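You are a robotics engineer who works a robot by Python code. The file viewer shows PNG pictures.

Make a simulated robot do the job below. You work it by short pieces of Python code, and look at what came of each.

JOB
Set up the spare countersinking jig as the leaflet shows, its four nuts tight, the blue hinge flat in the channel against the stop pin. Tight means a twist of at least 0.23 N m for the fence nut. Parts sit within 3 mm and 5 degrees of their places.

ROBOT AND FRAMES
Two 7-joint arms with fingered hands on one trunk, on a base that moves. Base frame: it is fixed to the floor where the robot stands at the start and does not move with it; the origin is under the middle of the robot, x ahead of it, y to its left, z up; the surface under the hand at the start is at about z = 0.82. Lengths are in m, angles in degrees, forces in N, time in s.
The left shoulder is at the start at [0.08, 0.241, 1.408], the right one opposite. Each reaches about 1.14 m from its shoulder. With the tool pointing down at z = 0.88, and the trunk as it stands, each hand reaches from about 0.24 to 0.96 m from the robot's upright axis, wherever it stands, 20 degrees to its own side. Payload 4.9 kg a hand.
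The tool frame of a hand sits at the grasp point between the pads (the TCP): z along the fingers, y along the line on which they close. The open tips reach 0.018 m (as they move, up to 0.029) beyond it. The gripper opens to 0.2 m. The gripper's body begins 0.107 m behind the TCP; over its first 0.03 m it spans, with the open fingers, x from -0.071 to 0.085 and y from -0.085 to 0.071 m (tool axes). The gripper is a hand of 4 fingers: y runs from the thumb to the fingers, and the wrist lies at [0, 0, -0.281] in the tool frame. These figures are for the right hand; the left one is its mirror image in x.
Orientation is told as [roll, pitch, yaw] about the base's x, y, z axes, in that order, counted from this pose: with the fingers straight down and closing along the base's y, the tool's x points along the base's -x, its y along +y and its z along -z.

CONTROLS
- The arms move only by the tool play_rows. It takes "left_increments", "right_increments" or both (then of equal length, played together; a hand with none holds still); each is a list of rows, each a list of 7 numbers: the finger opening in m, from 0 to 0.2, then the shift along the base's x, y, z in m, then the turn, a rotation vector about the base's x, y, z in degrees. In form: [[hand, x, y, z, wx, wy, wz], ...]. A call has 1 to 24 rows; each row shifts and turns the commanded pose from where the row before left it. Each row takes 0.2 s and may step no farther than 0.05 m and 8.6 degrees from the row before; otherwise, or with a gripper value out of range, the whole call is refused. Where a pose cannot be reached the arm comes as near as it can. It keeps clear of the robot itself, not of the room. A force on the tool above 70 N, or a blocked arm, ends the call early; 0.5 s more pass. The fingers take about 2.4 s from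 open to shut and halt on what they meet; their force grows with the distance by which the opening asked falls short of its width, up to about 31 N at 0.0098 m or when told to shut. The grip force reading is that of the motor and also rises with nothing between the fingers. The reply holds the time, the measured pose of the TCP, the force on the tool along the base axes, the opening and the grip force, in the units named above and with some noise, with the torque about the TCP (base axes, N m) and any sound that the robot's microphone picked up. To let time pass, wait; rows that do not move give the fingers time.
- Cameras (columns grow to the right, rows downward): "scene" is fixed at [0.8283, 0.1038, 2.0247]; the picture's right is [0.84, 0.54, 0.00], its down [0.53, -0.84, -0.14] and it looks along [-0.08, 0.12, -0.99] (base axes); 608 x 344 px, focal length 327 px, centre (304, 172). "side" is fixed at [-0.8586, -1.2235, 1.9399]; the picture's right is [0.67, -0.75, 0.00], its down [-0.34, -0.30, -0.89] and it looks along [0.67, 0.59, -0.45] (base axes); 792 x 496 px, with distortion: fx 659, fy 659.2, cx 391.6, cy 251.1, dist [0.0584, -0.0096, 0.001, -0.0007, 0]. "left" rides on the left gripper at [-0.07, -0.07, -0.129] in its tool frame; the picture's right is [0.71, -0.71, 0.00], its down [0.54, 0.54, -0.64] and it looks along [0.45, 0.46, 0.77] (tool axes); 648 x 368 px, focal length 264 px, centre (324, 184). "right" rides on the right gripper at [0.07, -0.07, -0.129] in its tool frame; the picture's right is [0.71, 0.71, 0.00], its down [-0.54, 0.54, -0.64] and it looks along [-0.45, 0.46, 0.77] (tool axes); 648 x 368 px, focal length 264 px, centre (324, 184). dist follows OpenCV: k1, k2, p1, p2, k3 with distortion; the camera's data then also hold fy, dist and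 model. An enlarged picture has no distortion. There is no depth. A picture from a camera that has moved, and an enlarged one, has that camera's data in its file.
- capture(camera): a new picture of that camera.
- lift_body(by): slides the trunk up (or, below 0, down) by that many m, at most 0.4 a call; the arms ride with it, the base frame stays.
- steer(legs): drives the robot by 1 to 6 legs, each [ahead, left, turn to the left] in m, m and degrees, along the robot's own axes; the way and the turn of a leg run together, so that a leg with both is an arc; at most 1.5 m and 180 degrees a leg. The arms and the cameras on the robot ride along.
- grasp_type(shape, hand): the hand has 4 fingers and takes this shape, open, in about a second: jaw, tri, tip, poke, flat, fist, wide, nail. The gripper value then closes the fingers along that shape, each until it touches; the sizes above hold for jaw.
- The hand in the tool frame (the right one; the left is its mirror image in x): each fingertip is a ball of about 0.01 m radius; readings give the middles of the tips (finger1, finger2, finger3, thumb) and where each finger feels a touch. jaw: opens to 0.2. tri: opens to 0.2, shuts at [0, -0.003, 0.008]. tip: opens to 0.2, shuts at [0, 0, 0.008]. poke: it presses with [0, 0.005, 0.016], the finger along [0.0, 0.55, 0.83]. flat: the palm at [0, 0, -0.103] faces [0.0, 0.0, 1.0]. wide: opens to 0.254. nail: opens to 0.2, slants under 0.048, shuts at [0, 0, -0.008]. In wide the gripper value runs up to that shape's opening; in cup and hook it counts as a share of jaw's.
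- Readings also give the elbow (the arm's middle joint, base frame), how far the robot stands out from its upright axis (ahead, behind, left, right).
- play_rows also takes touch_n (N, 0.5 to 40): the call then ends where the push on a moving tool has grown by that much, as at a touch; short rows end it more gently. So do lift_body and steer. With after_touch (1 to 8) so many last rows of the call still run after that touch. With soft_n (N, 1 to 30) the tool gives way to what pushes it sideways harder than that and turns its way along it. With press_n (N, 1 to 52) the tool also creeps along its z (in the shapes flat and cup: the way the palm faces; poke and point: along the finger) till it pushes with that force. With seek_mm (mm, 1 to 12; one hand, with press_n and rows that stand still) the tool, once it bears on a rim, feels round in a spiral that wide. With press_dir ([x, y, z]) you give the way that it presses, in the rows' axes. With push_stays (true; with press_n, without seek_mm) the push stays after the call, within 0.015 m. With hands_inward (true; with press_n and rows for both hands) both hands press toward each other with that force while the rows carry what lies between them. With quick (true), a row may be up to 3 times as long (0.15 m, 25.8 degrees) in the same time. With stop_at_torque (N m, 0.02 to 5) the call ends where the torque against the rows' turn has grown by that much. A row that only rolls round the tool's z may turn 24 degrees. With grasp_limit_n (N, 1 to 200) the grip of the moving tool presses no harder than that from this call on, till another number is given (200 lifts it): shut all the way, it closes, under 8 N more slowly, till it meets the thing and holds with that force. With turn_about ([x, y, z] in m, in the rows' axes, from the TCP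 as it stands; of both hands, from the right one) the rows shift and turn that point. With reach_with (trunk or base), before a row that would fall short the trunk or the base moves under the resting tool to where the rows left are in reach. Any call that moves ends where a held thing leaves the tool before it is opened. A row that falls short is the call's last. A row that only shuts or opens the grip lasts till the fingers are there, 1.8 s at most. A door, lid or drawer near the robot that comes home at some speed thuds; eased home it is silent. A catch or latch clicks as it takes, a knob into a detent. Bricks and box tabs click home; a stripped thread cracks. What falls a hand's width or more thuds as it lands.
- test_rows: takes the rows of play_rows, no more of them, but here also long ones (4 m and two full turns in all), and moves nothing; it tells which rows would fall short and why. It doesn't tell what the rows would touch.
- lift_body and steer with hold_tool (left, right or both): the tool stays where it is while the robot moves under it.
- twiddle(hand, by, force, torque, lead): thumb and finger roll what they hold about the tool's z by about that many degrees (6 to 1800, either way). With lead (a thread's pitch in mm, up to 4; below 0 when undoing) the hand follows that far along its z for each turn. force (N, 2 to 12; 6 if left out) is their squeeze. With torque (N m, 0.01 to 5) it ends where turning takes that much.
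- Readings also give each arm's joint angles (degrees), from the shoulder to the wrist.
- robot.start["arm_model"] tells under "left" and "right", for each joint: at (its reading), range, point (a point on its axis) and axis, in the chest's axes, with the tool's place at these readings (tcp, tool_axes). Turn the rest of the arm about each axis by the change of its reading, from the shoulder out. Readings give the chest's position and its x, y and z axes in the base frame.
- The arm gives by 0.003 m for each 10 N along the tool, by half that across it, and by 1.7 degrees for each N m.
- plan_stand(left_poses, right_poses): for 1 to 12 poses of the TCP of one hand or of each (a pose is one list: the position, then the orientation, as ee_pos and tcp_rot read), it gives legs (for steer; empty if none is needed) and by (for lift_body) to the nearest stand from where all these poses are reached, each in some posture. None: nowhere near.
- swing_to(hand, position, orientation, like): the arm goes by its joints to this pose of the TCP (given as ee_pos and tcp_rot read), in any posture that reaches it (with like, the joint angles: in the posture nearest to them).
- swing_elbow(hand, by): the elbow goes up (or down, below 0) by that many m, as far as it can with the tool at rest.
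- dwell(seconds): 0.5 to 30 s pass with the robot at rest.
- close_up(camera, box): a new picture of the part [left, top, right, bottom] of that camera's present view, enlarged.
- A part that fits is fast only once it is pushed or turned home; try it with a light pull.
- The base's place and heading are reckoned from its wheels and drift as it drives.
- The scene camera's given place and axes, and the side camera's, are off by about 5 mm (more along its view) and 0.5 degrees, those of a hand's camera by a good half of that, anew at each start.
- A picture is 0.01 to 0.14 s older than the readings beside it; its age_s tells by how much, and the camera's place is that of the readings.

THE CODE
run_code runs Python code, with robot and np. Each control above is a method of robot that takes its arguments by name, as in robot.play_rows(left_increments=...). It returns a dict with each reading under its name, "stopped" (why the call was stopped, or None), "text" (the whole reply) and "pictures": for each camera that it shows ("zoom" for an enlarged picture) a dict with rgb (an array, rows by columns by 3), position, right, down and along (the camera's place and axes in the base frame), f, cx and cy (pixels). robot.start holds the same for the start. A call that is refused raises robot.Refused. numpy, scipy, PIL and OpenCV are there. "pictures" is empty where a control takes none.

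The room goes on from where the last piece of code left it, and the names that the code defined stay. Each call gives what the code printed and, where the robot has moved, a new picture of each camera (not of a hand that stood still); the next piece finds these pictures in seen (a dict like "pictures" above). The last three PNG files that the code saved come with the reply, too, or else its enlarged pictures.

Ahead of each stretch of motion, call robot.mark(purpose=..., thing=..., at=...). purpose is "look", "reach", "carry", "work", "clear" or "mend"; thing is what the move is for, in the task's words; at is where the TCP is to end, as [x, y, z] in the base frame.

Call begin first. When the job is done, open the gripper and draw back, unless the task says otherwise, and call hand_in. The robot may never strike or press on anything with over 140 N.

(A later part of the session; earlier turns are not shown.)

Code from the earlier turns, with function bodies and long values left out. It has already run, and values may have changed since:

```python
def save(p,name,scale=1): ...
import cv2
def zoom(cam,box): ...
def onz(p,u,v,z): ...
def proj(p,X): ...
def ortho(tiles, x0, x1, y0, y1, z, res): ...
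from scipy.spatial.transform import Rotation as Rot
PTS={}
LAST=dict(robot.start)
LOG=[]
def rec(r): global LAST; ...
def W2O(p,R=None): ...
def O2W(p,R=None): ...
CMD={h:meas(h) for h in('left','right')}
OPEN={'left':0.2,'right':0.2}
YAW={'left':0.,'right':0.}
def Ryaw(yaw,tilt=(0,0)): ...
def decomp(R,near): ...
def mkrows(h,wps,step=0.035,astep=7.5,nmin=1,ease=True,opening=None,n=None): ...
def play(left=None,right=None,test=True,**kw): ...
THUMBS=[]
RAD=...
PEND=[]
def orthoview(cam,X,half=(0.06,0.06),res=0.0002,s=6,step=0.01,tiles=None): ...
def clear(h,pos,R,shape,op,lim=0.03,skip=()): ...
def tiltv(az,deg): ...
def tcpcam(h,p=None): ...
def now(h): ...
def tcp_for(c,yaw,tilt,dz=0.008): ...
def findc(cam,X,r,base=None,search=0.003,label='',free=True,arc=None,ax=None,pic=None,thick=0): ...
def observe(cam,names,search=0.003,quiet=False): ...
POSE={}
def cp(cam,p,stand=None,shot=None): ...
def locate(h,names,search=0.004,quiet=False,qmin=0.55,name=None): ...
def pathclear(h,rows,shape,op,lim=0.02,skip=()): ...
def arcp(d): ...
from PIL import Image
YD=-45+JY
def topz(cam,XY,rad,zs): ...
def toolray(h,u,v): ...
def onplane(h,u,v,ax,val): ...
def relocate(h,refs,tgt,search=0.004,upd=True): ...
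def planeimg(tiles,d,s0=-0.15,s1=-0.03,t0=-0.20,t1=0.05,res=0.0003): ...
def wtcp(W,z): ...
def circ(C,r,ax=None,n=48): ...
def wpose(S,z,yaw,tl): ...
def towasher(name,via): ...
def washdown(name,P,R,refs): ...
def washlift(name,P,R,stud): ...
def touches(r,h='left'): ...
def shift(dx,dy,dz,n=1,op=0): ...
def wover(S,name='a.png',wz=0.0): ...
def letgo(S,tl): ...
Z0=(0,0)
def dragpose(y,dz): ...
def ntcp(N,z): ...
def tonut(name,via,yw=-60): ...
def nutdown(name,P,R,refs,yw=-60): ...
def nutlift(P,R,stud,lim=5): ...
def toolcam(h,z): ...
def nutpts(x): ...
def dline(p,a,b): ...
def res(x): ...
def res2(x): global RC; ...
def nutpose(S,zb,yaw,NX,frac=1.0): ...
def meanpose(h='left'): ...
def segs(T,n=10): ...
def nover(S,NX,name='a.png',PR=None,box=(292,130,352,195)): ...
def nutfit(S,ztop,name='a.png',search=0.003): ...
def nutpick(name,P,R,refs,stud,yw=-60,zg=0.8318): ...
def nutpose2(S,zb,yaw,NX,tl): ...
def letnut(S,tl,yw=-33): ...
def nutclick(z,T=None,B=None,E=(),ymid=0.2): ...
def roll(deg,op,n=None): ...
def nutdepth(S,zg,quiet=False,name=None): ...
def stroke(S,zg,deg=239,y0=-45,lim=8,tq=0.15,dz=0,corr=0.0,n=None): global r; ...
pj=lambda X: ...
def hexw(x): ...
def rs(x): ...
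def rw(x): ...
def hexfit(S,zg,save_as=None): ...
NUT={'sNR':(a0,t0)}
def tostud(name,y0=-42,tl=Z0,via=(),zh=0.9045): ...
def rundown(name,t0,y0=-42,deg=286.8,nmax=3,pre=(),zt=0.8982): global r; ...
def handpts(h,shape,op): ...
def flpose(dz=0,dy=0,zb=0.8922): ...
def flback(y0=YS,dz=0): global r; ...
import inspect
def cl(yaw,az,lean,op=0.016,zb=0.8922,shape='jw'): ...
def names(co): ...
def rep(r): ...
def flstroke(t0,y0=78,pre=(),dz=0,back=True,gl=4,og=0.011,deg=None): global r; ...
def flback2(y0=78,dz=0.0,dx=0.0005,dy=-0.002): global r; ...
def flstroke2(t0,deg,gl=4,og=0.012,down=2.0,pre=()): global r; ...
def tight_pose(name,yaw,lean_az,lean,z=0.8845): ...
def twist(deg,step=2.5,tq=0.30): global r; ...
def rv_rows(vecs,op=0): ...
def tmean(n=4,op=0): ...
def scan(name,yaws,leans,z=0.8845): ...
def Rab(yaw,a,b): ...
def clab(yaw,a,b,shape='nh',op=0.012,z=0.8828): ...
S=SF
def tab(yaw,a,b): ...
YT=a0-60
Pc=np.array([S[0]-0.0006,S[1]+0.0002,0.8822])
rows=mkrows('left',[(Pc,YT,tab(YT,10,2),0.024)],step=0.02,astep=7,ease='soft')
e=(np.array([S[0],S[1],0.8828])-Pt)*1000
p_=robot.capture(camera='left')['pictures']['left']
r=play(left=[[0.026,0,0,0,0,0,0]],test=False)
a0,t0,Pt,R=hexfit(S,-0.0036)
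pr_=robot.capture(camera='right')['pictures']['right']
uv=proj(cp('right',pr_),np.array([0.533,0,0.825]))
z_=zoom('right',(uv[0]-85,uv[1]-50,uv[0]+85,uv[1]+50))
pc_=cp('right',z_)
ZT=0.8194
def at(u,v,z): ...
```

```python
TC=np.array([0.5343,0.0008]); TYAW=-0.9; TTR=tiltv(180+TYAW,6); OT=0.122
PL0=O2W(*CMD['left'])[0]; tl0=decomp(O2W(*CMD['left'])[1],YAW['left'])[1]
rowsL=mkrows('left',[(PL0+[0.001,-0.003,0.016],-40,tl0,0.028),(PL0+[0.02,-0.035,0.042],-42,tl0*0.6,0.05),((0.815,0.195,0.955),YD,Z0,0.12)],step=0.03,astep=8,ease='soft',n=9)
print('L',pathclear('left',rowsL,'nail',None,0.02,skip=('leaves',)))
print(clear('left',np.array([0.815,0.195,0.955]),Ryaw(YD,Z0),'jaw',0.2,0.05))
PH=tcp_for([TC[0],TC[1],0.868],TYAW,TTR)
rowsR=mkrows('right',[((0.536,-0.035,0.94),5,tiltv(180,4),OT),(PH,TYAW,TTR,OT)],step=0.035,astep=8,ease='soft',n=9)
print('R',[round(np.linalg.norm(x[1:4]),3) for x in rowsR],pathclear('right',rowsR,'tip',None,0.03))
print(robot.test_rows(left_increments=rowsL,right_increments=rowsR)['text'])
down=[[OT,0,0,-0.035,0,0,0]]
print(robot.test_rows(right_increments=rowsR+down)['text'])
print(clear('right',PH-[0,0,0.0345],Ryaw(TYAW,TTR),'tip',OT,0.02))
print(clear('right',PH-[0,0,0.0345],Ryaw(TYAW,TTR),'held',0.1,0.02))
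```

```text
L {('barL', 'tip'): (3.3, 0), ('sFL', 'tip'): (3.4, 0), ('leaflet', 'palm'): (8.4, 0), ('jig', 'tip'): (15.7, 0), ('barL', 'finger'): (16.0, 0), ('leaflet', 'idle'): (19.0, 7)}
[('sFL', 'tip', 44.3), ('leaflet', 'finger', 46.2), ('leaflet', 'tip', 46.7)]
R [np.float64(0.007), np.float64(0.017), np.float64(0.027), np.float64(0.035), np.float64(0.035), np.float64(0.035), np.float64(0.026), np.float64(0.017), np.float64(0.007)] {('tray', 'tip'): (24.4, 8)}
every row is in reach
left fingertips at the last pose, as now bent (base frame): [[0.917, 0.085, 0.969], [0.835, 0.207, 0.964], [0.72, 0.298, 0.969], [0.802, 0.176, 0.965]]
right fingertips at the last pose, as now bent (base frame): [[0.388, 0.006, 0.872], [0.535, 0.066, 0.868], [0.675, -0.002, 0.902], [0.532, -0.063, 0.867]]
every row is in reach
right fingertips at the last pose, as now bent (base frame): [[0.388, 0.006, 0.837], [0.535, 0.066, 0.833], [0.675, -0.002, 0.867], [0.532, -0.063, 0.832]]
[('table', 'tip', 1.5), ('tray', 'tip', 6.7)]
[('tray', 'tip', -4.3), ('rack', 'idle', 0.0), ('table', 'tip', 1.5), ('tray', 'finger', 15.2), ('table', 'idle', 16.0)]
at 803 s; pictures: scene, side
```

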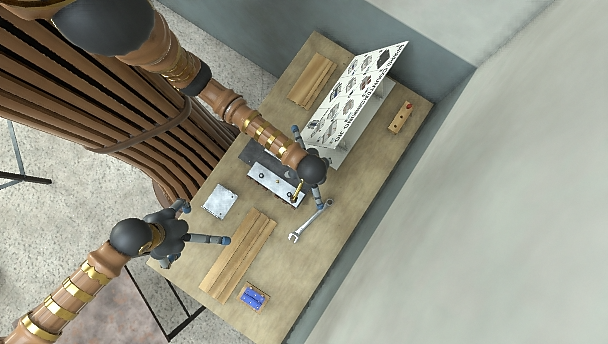

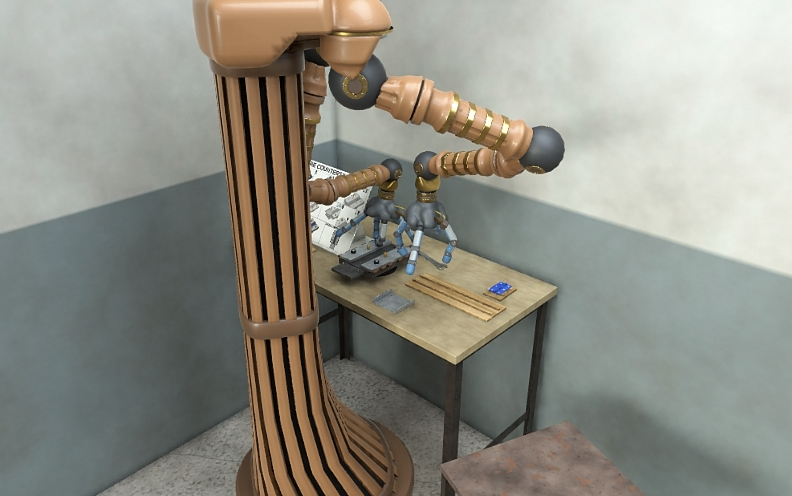

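```python
TTR=tiltv(180+TYAW,7); PH=tcp_for([TC[0],TC[1],0.868],TYAW,TTR)
rowsR=mkrows('right',[((0.536,-0.035,0.94),5,tiltv(180,4),OT),(PH,TYAW,TTR,OT)],step=0.035,astep=8,ease='soft',n=10)
rowsL=mkrows('left',[(PL0+[0.001,-0.003,0.016],-40,tl0,0.028),(PL0+[0.02,-0.035,0.042],-42,tl0*0.6,0.05),((0.815,0.195,0.955),YD,Z0,0.12)],step=0.03,astep=8,ease='soft',n=10)
robot.mark(purpose='reach',thing='tray',at=list(W2O(PH-[0,0,0.034])))
r=play(left=rowsL,right=rowsR); print(r['t'],r['stopped'],r['left_ee_pos'],r['right_ee_pos'],r['left_contact_force'],r['right_contact_force'],r['right_joint angles'],r['right_elbow'])
r=rec(robot.grasp_type(shape='jaw',hand='left')); OPEN['left']=0.2; print(r['t'],r['stopped'],r['left_opening'])
P,Rw=locate('right',['sNR','sNL','sFR','hS'],0.004); PEND.clear()
o=observe('right',['tL','tR'],0.004); PEND.clear()
pr_=robot.capture(camera='right')['pictures']['right']; save(pr_,'a.png',2)
```

```text
805.7 None [0.819, 0.1933, 0.9559] [0.5328, 0.0029, 0.8773] [0.6, -0.5, 0.3] [-0.5, -1.2, 0.6] [7.3, 48.0, -127.7, 102.6, 30.6, -71.8, -1.8] [0.4354, -0.3772, 1.309]
806.7 None 0.197
Traceback (most recent call last):
  File "code317", line 8, in <module>
    P,Rw=locate('right',['sNR','sNL','sFR','hS'],0.004); PEND.clear()
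         ~~~~~~^^^^^^^^^^^^^^^^^^^^^^^^^^^^^^^^^^^^^^^^
  File "code38", line 16, in locate
    oo,Rc=campose(obs[0]['pic'],np.zeros(6),STAND[CURSTAND],s.x); R=Rc@camR(h).T; P=oo-R@MOUNT[h]
                  ~~~^^^
IndexError: list index out of range
at 807 s; pictures: scene, right, left, side, 2486_zoom.png, 2487_zoom.png, 2488_zoom.png
```

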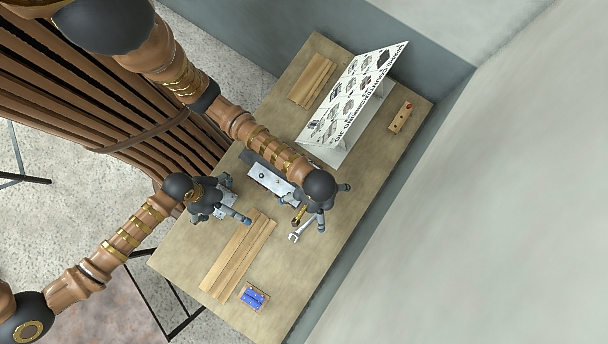

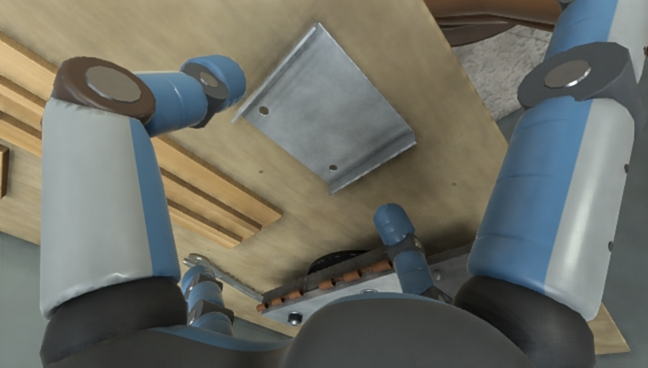

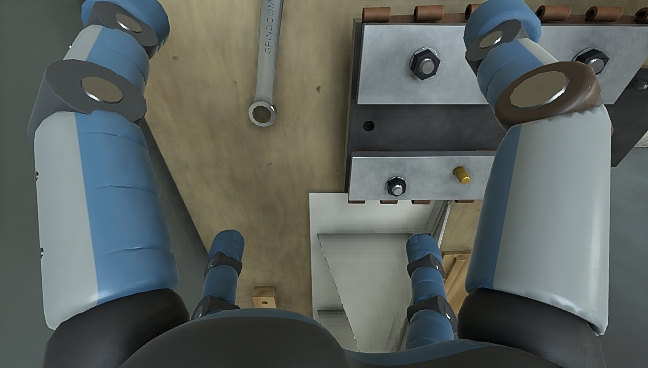

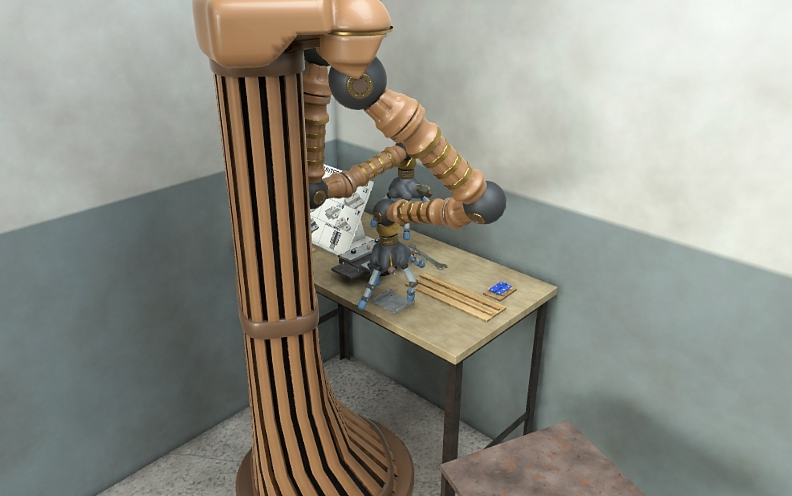

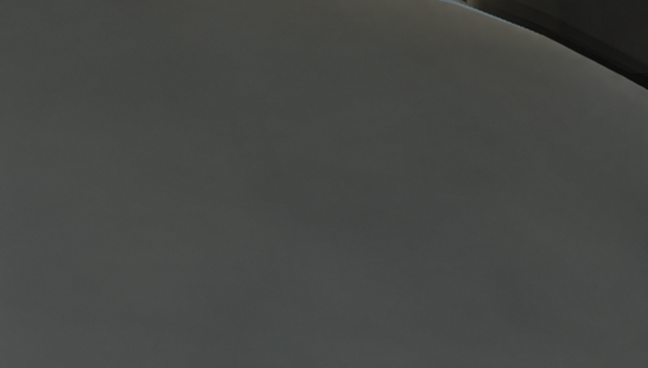

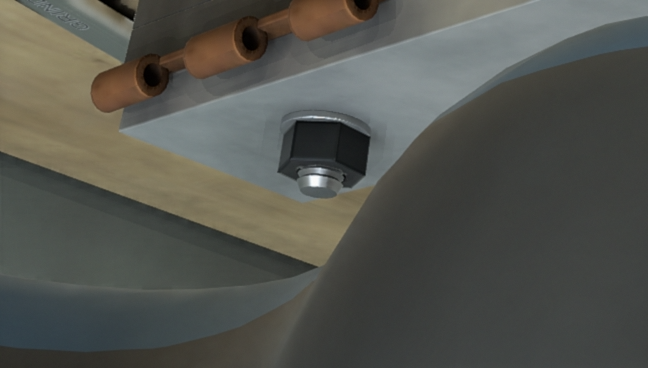

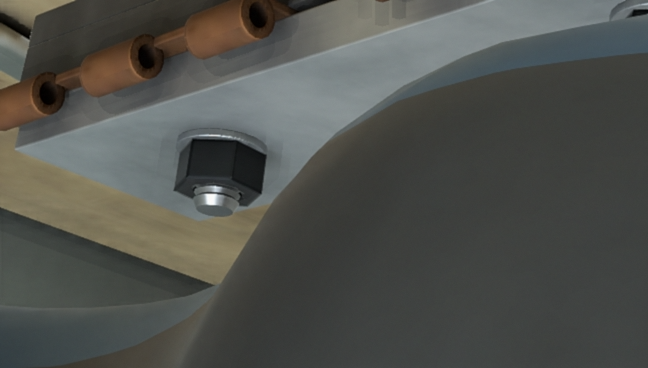

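```python
PEND.clear(); POSE.pop('right',None)
o=observe('right',['tL','tR'],0.005); PEND.clear()
print(now('right')[0],O2W(*CMD['right'])[0],decomp(now('right')[1],0))
pr_=robot.capture(camera='right')['pictures']['right']
z_=zoom('right',(215,10,435,200)); pc_=cp('right',z_)
hl,hr=o['tL']['X'],o['tR']['X']; mid=(hl+hr)/2; ty=np.degrees(np.arctan2((hl-hr)[1],(hl-hr)[0]))-90; print(mid,ty,np.linalg.norm(hl-hr))
def traypts(mid,ty,zb):
    c,s=np.cos(np.radians(ty)),np.sin(np.radians(ty)); out=[]
    def W(x,y,z): return np.array([mid[0]+c*x-s*y,mid[1]+s*x+c*y,zb+z])
    for y in (-0.0515,0.0515):
        out.append(segs(np.array([W(0.0168,y,0),W(0.0168,y,0.017),W(-0.072,y,0.017),W(-0.072,y,0)])))
    out.append(segs(np.array([W(0.0168,-0.05,0.0015),W(0.0168,0.05,0.0015),W(-0.072,0.05,0.0015),W(-0.072,-0.05,0.0015)])))
    return np.vstack(out)
im=cv2.resize(z_['rgb'].astype(np.uint8),None,fx=2,fy=2,interpolation=cv2.INTER_CUBIC)
for p in proj(pc_,traypts(mid,ty,0.8194))*2+0.5: cv2.circle(im,(int(p[0]),int(p[1])),1,(255,0,0),-1)
Image.fromarray(im).save('a.png'); THUMBS.clear()
```

```text
right tL d mm [2.15 0.5 ] r 3.59 q 0.86
right tR d mm [2.37 0.04] r 3.6 q 0.9
[0.5326 0.0025 0.8784] [0.5333 0.0008 0.8759] (np.float64(-0.5808775937330092), array([ 0.4659, -7.0217]))
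[0.5628 0.0002 0.8208] -0.8829930284516507 0.07657923637438595
at 807 s; pictures: a.png
```

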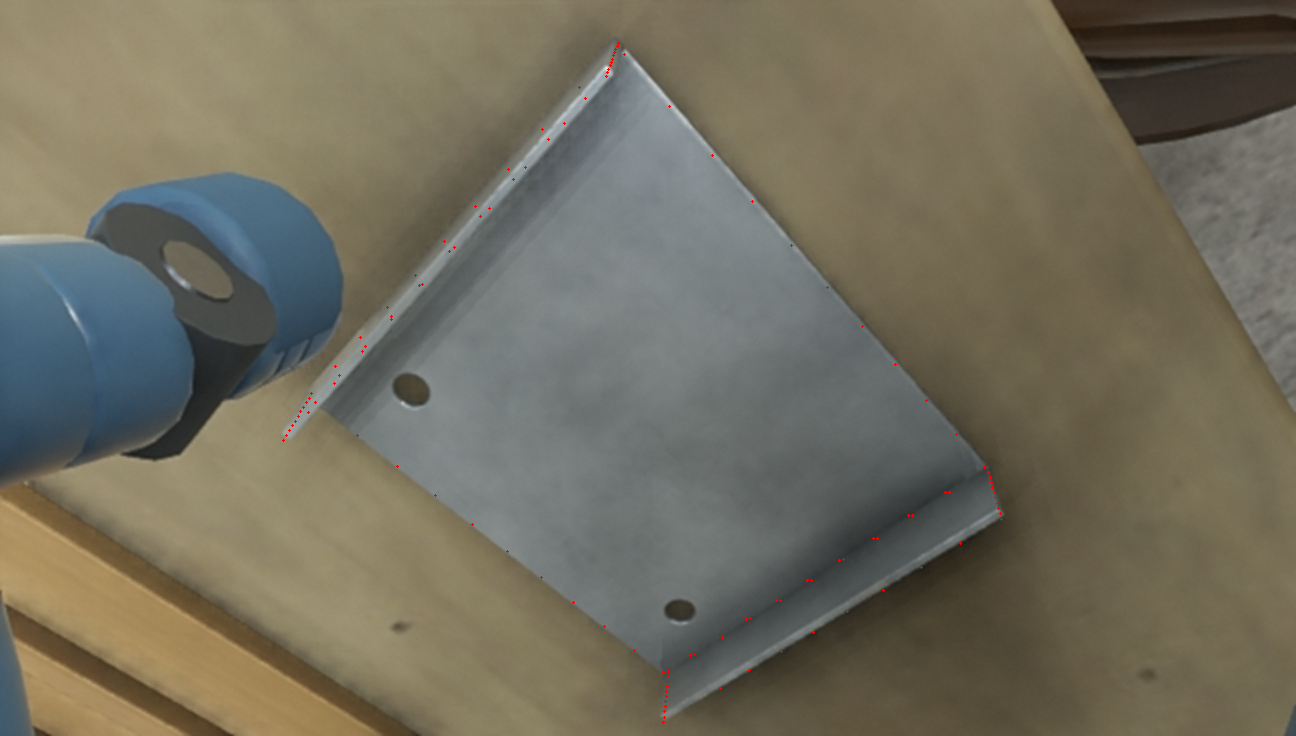

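```python
RP=np.array([0.9412,0.675,0.866]); OJ=0.030
rowsL=mkrows('left',[((0.868,0.262,0.96),YD,Z0,0.12),((0.92,0.42,0.955),YD,Z0,0.04),((0.938,0.62,0.935),YD,Z0,OJ),((RP[0],RP[1],0.905),YD,Z0,OJ)],step=0.036,astep=8,ease='soft')
op_=0.2; rl=[]
for x in rowsL:
    op_=max(x[0],op_-0.018); rl.append([op_]+list(x[1:]))
print(len(rowsL),[round(x[0],3) for x in rl],pathclear('left',rl,'jaw',None,0.03))
d_=W2O([0.0009,-0.0023,0])-W2O([0,0,0])
rowsR=[[OT,d_[0]*f,d_[1]*f,-0.0345*g,0,0,0] for f,g in ((0.4,0.12),(0.4,0.25),(0.2,0.28),(0,0.2),(0,0.1),(0,0.05))]
print(pathclear('right',rowsR,'tip',None,0.012))
print(robot.test_rows(left_increments=rowsL)['text'])
```

```text
16 [0.192, 0.174, 0.156, 0.138, 0.12, 0.102, 0.084, 0.066, 0.048, 0.033, 0.031, 0.03, 0.03, 0.03, 0.03, 0.03] {('leaflet', 'finger'): (28.1, 2), ('leaflet', 'palm'): (27.2, 4), ('farwall', 'palm'): (17.2, 15), ('farwall', 'finger'): (23.9, 15), ('red', 'tip'): (21.3, 15)}
{('tray', 'tip'): (6.0, 4), ('table', 'tip'): (1.5, 5)}
every row is in reach
left fingertips at the last pose, as now bent (base frame): [[1.024, 0.59, 0.899], [1.029, 0.745, 0.898], [0.874, 0.752, 0.899], [0.868, 0.596, 0.898]]
at 807 s; pictures: scene, side
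```

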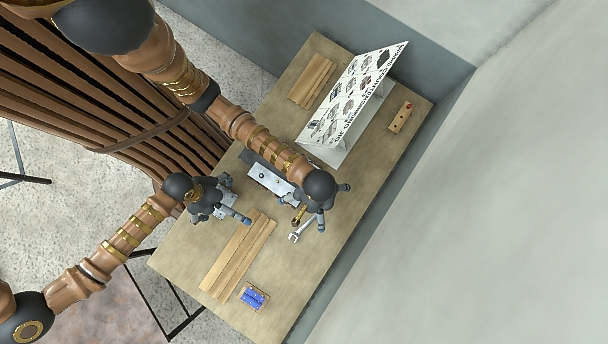

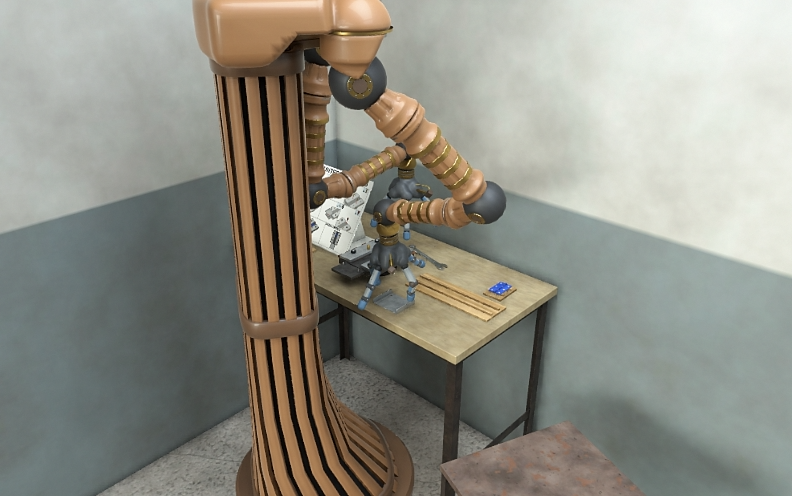

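```python
r=play(left=rowsL,right=rowsR); print(r['t'],r['stopped'],r['left_ee_pos'],r['right_ee_pos'],r['left_contact_force'],r['right_contact_force'],r['left_joint angles'],r['left_elbow'],r.get('right_touch'))
POSE.pop('right',None); POSE.pop('left',None)
o=observe('right',['tL','tR'],0.005); PEND.clear(); P,Rw=now('right')
hl,hr=o['tL']['X'],o['tR']['X']; mid=(hl+hr)/2; ty=np.degrees(np.arctan2((hl-hr)[1],(hl-hr)[0]))-90
cen=mid-0.0276*np.array([np.cos(np.radians(ty)),np.sin(np.radians(ty)),0])
print('ball centre',P+Rw[:,2]*0.008,'tray centre',cen,ty,np.linalg.norm(hl-hr),decomp(Rw,0))
pl_=robot.capture(camera='left')['pictures']['left']; uv=proj(cp('left',pl_),RP-[0,0,0.012])
zl=zoom('left',(uv[0]-50,uv[1]-30,uv[0]+50,uv[1]+30)); save(zl,'a.png',2); THUMBS.clear()
```

```text
810.8 None [0.9506, 0.6704, 0.9067] [0.5334, -0.001, 0.8414] [0.7, -0.3, -0.1] [-0.8, -0.3, 0.2] [58.2, 37.5, 41.1, 50.0, -24.1, -81.1, -12.1] [0.7051, 0.3493, 1.2939] None
right tL d mm [2.53 0.13] r 3.58 q 0.82
right tR d mm [ 2.81 -0.22] r 3.57 q 0.89
ball centre [ 0.5337 -0.0006  0.8344] tray centre [0.5357 0.0003 0.8208] -0.8401731878036145 0.07645924589654195 (np.float64(-0.5036200039271096), array([ 0.4755, -6.9459]))
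at 811 s; pictures: scene, right, left, side, a.png
```

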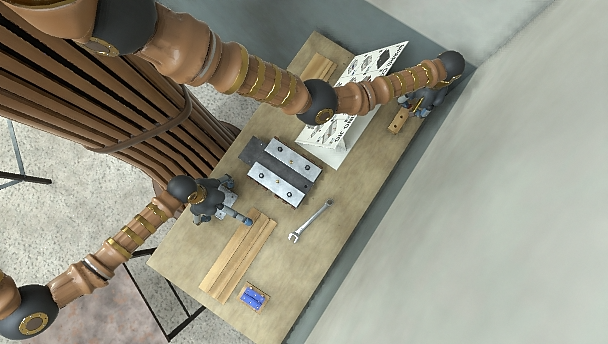

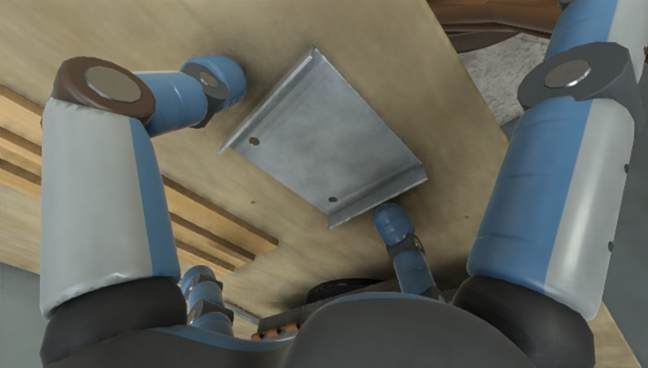

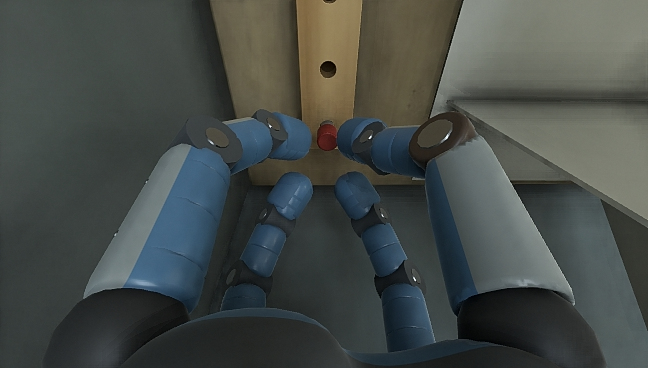

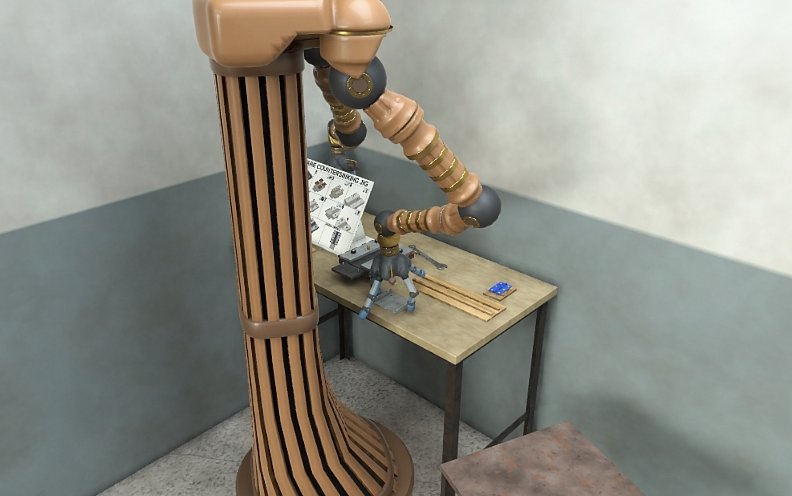

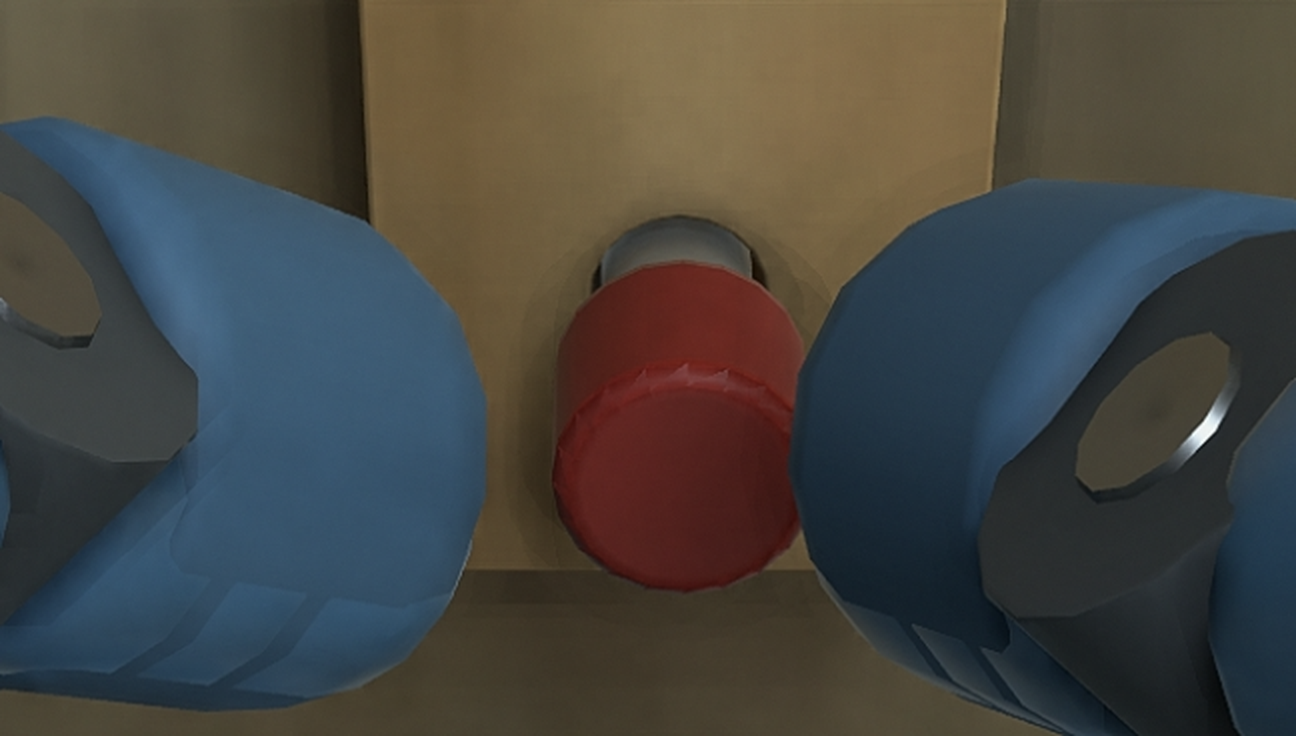

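```python
def repr_(r): print(r['t'],r['stopped'],'F',r['right_contact_force'],r.get('right_mean force'),'T',r['right_ft_torque'],r['right_ee_pos'],r['right_tcp_rot'],'op',r['right_opening'],r['right_finger_force'],'\n   ',r['right_fingertips'],'\n   ',r.get('right_touch'))
r=play(right=shift(1.4,0.7,-1.2,1,0.114)+[[0,0,0,0,0,0,0]]*3,grasp_limit_n=20,test=False); repr_(r)
if r['right_finger_force']>8 and 0.09<r['right_opening']<0.108:
    robot.mark(purpose='carry',thing='tray',at=list(W2O([0.526,0.219,0.885])))
    r=play(right=shift(0,0,4,1,0)+shift(0,0,8,1,0)+shift(0,0,14,1,0)+[[0,0,0,0,0,0,0]]*2); repr_(r)
POSE.pop('right',None)
z_=zoom('right',(205,30,445,240)); save(z_,'a.png',2)
```

```text
813.0 None F [-0.1, 1.2, 0.4] [0.15, 0.13, -0.16] T [-0.03, 0.02, -0.02] [0.5353, 0.0009, 0.8405] [0.4, -6.9, -1.0] op 0.0984 19.8 
    [[0.1295, -0.0004, -0.0002], [-0.0003, 0.0587, 0.0078], [-0.1234, 0.0002, 0.0036], [-0.0002, -0.0576, 0.0085]] 
    [None, [0.0001, 0.0525, 0.0089], None, [-0.0001, -0.0523, 0.0079]]
814.3 None F [-0.5, 0.1, -1.9] [0.06, 0.01, -1.11] T [0.01, -0.02, 0.01] [0.5341, 0.0001, 0.8682] [0.4, -7.1, -1.6] op 0.0984 19.4 
    [[0.1295, -0.0004, -0.0002], [-0.0003, 0.0587, 0.0078], [-0.1177, 0.0005, 0.006], [0.0007, -0.0587, 0.0079]] 
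    [None, [-0.0001, 0.0522, 0.0074], None, [0.001, -0.0524, 0.0078]]
at 814 s; pictures: scene, right, side, a.png
```

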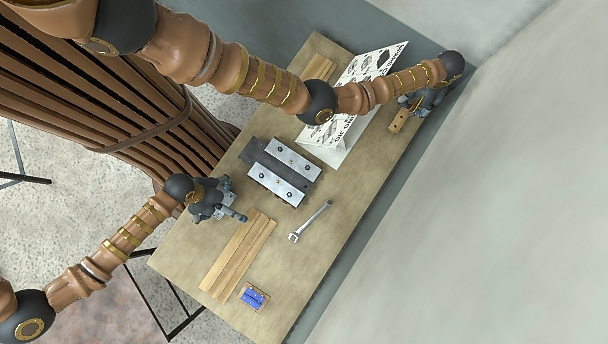

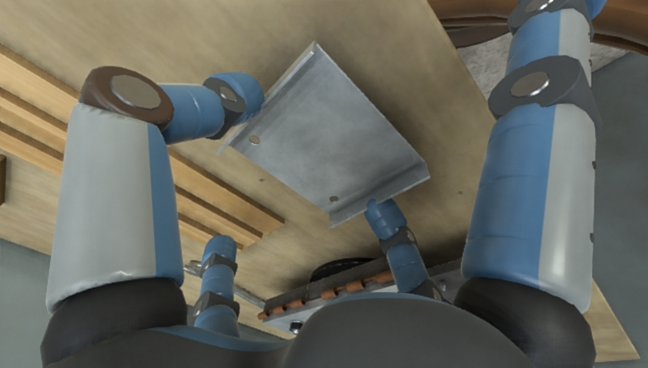

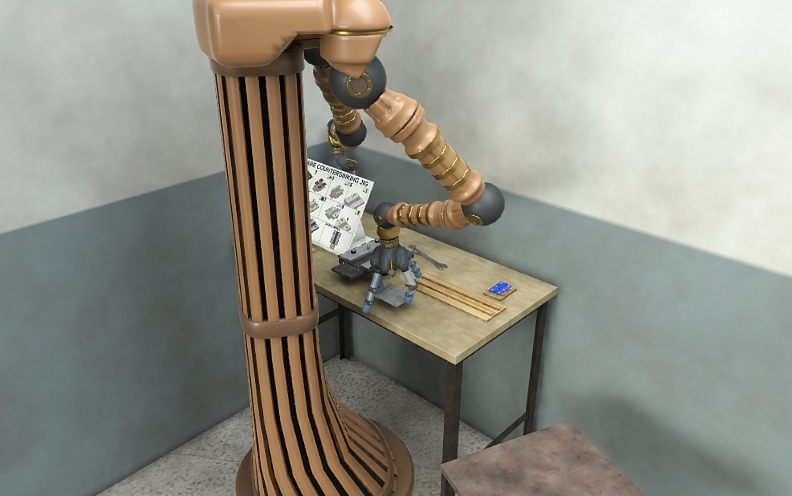

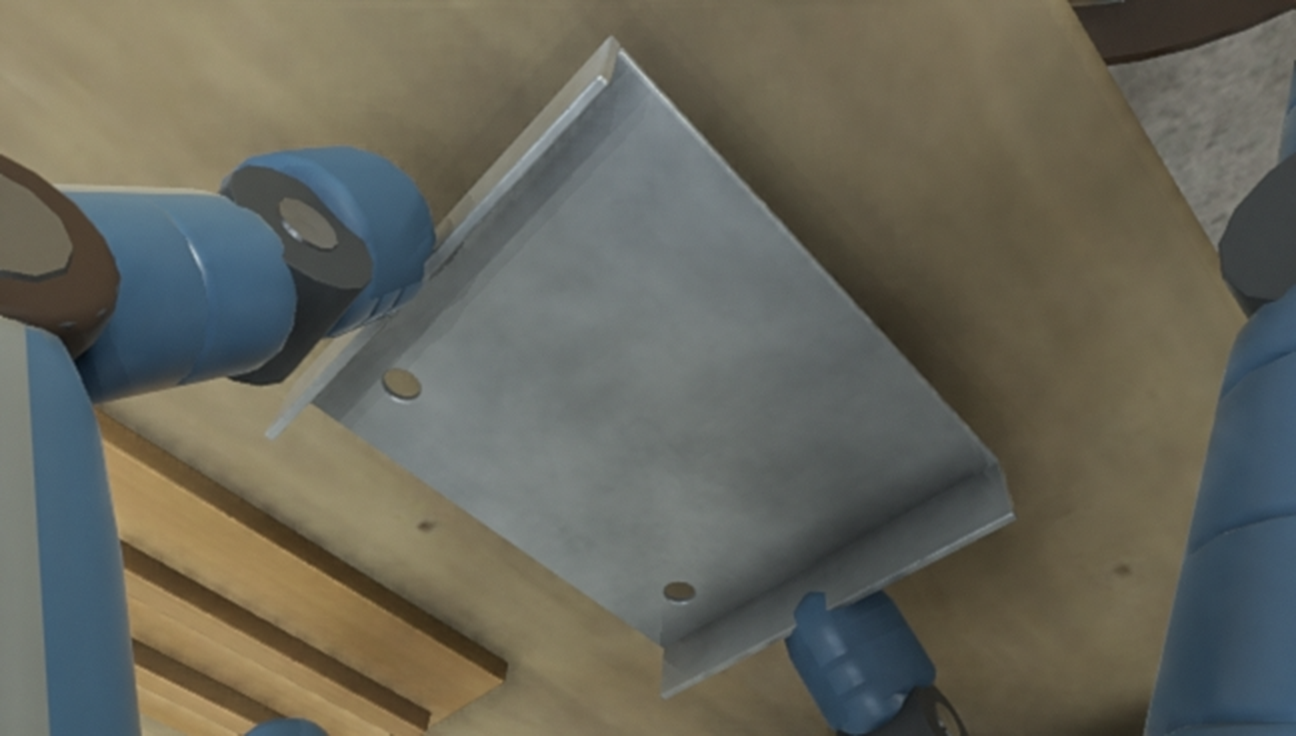

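```python
from scipy.optimize import least_squares
pc_=cp('right',z_); P,Rw=now('right')
M=np.array([[0.0168,-0.0508,0.017],[-0.072,-0.0508,0.017],[-0.072,-0.0515,0],[0.0168,0.0515,0.017],[-0.072,0.0515,0.017],[0.0168,0.05,0.0015],[0,-0.038,0.0015],[0,0.038,0.0015]])
U=(np.array([(269,436),(602,78),(612,37),(665,697),(1014,518),(660,645),(402,384),(679,591)])-0.5)/2
def res_(x): return (proj(pc_,M@Rot.from_rotvec(x[3:]).as_matrix().T+x[:3])-U).ravel()
s_=least_squares(res_,np.r_[0.5628,0,0.846,0,0,-0.015]); print(np.round(s_.x[:3],4),np.round(np.degrees(s_.x[3:]),2),np.round(s_.fun,1))
Rt_=Rot.from_rotvec(s_.x[3:]).as_matrix(); TIN=(Rw.T@(s_.x[:3]-P),Rw.T@Rt_); print(TIN[0],P)
pm=(PTS['pL']+PTS['pR'])/2; pyaw=np.degrees(np.arctan2(*(PTS['pL']-PTS['pR'])[1::-1]))-90; print(pm,pyaw)
def trayhand(zb,xy=pm[:2],yaw=pyaw):
    Rt=Rot.from_rotvec([0,0,np.radians(yaw)]).as_matrix(); Rh=Rt@TIN[1].T; return np.array([xy[0],xy[1],zb])-Rh@TIN[0],Rh
Pp,Rp=trayhand(0.8626); yw,tl=decomp(Rp,0); print(Pp,yw,tl)
print(clear('right',Pp,Rp,'held',0.1,0.015,skip=('tray',)))
Ph,_=trayhand(0.880)
rowsR=mkrows('right',[((P[0]-0.002,0.03,0.915),yw,tl,0),((Ph[0],0.11,0.93),yw,tl,0),((Ph[0],Ph[1]-0.02,0.925),yw,tl,0),(Ph,yw,tl,0)],step=0.03,astep=8,ease='soft')
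print(len(rowsR),pathclear('right',rowsR,'held',0.1,0.02,skip=('tray',)))
print(robot.test_rows(right_increments=rowsR+[[0,0,0,-0.018,0,0,0]])['text'])
```

```text
[ 0.5615 -0.001   0.8454] [ 0.51 -0.66 -1.08] [ 0.3  0.9 -0.   1.  -0.  -0.9 -1.4  1.7  0.  -0.5  1.1  0.   0.4 -1.5 -0.4 -0.9]
[-0.0255 -0.0006  0.0264] [ 0.533  -0.0001  0.8684]
[0.5541 0.2183 0.8725] -1.6644335397918155
[0.5258 0.2196 0.8859] -1.4658525003678393 [-0.2384 -6.3908]
[('ext', 'tip', 5.7), ('leaves', 'idle', 6.7)]
10 {}
every row is in reach
right fingertips at the last pose, as now bent (base frame): [[0.399, 0.225, 0.87], [0.53, 0.28, 0.878], [0.645, 0.217, 0.893], [0.526, 0.162, 0.877]]
at 814 s; pictures: scene, side
```

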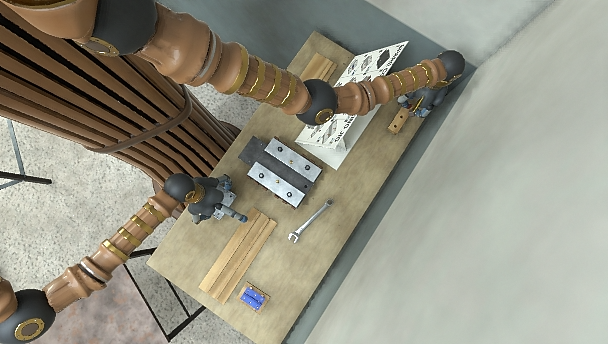

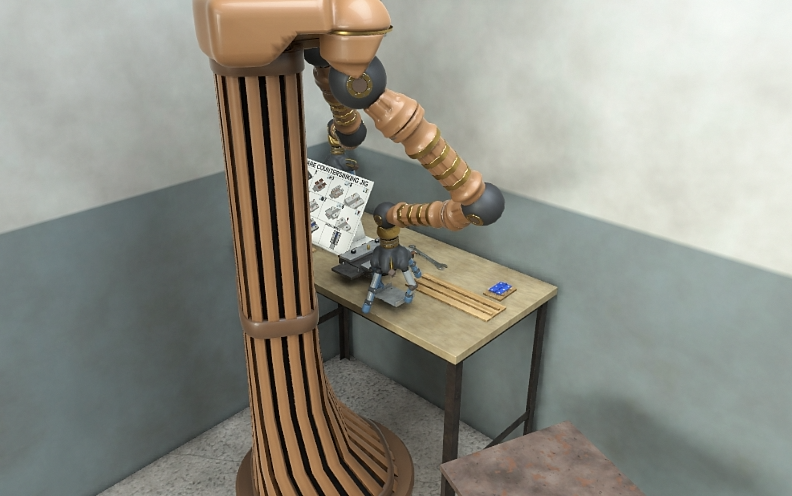

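```python
Ph,_=trayhand(0.881,xy=pm[:2]+[-0.032,0.001])
rowsR=mkrows('right',[((P[0]-0.008,0.03,0.908),yw,tl,0),((Ph[0]+0.008,0.11,0.924),yw,tl,0),((Ph[0]+0.001,Ph[1]-0.025,0.918),yw,tl,0),(Ph,yw,tl,0)],step=0.03,astep=8,ease='soft')
w=pathclear('right',rowsR,'held',0.1,0.025,skip=('tray',)); print(len(rowsR),w)
r=play(right=rowsR+[[0,0,0,0,0,0,0]]); repr_(r); print(r['right_joint angles'],r['right_elbow'])
POSE.pop('right',None)
z_=zoom('right',(205,60,445,270)); save(z_,'a.png',2)
P,Rw=locate('right',['sNR','sNL','sFR','sFL','hS'],0.005); PEND.clear()
```

```text
10 {('ext', 'tip'): (24.7, 9)}
816.8 None F [-0.4, 0.2, -1.6] None T [-0.03, -0.01, -0.02] [0.4941, 0.2212, 0.9055] [0.3, -6.5, -2.1] op 0.0983 19.8 
    [[0.129, -0.0009, 0.0016], [-0.0003, 0.0587, 0.0078], [-0.1177, 0.0005, 0.006], [0.0007, -0.0587, 0.0079]] 
    [None, [-0.0001, 0.0527, 0.0078], None, [0.0004, -0.052, 0.0078]]
[-27.0, 38.0, -101.6, 89.9, 30.7, -82.9, 5.2] [0.449, -0.1845, 1.2694]
Traceback (most recent call last):
  File "code323", line 8, in <module>
    P,Rw=locate('right',['sNR','sNL','sFR','sFL','hS'],0.005); PEND.clear()
         ~~~~~~^^^^^^^^^^^^^^^^^^^^^^^^^^^^^^^^^^^^^^^^^^^^^^
  File "code38", line 16, in locate
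    oo,Rc=campose(obs[0]['pic'],np.zeros(6),STAND[CURSTAND],s.x); R=Rc@camR(h).T; P=oo-R@MOUNT[h]
                  ~~~^^^
IndexError: list index out of range
at 817 s; pictures: scene, right, side, a.png
```

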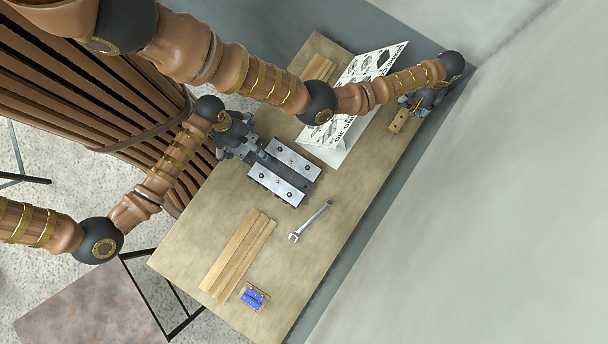

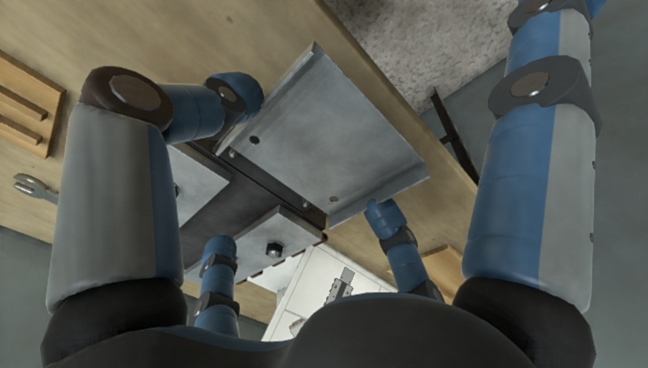

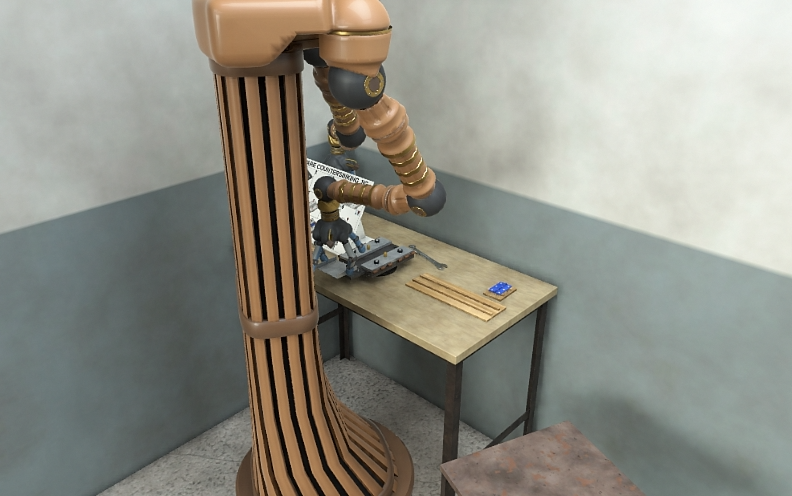

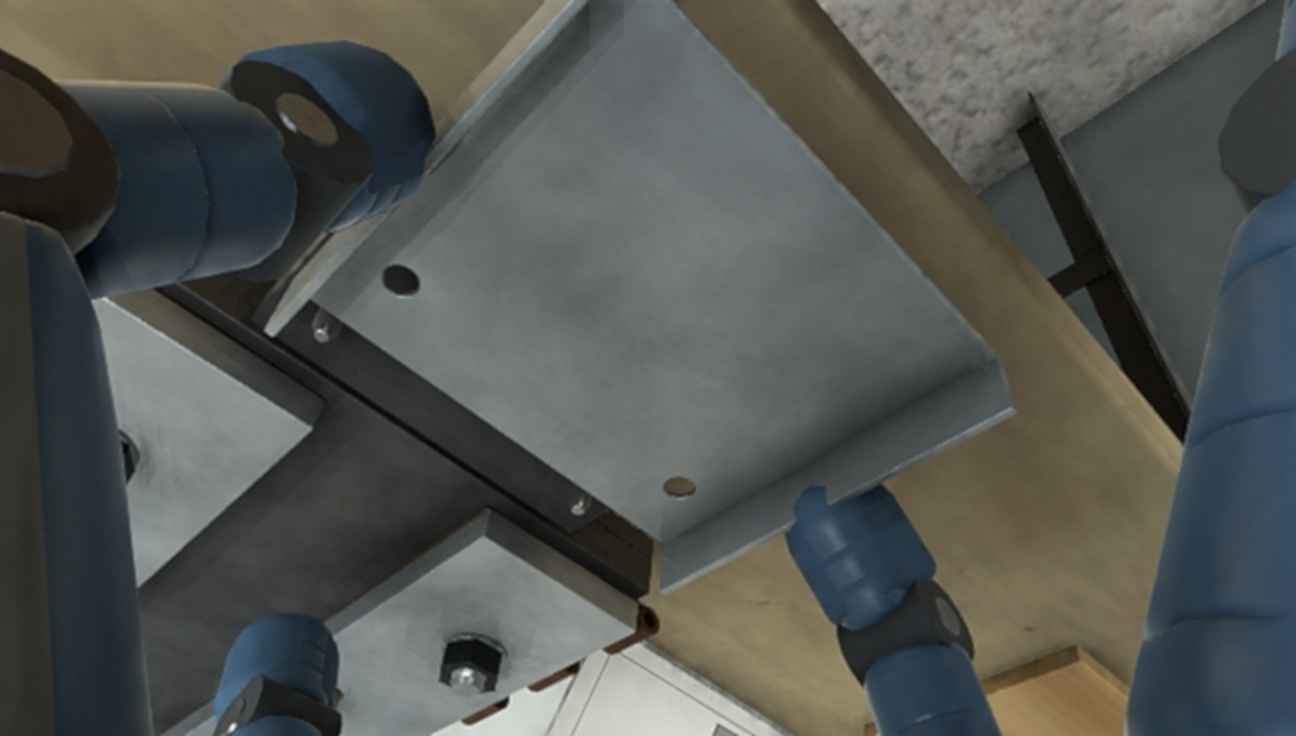

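```python
PEND.clear(); POSE.pop('right',None); THUMBS.clear()
base=robot.capture(camera='right')['pictures']['right']; POSE['right']=(LAST['t'],O2W(*tcpcam('right',base))); P,Rw=POSE['right'][1]; print(P,decomp(Rw,0))
zA=zoom('right',(205,125,285,170)); zB=zoom('right',(280,180,360,225)); zC=zoom('right',(240,200,330,265))
def bright(z,name,g=0.6,k=2):
    im=np.clip(255*(z['rgb']/255.0)**g,0,255).astype(np.uint8); im=cv2.resize(im,None,fx=k,fy=k,interpolation=cv2.INTER_CUBIC); Image.fromarray(im).save(name); return im
bright(zA,'a.png'); bright(zB,'b.png'); bright(zC,'c.png')
cA,cB,cC=cp('right',zA),cp('right',zB),cp('right',zC)
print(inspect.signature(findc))
```

```text
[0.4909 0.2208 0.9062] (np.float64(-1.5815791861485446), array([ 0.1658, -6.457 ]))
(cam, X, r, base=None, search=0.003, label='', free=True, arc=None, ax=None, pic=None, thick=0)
at 817 s; pictures: a.png, b.png, c.png
```

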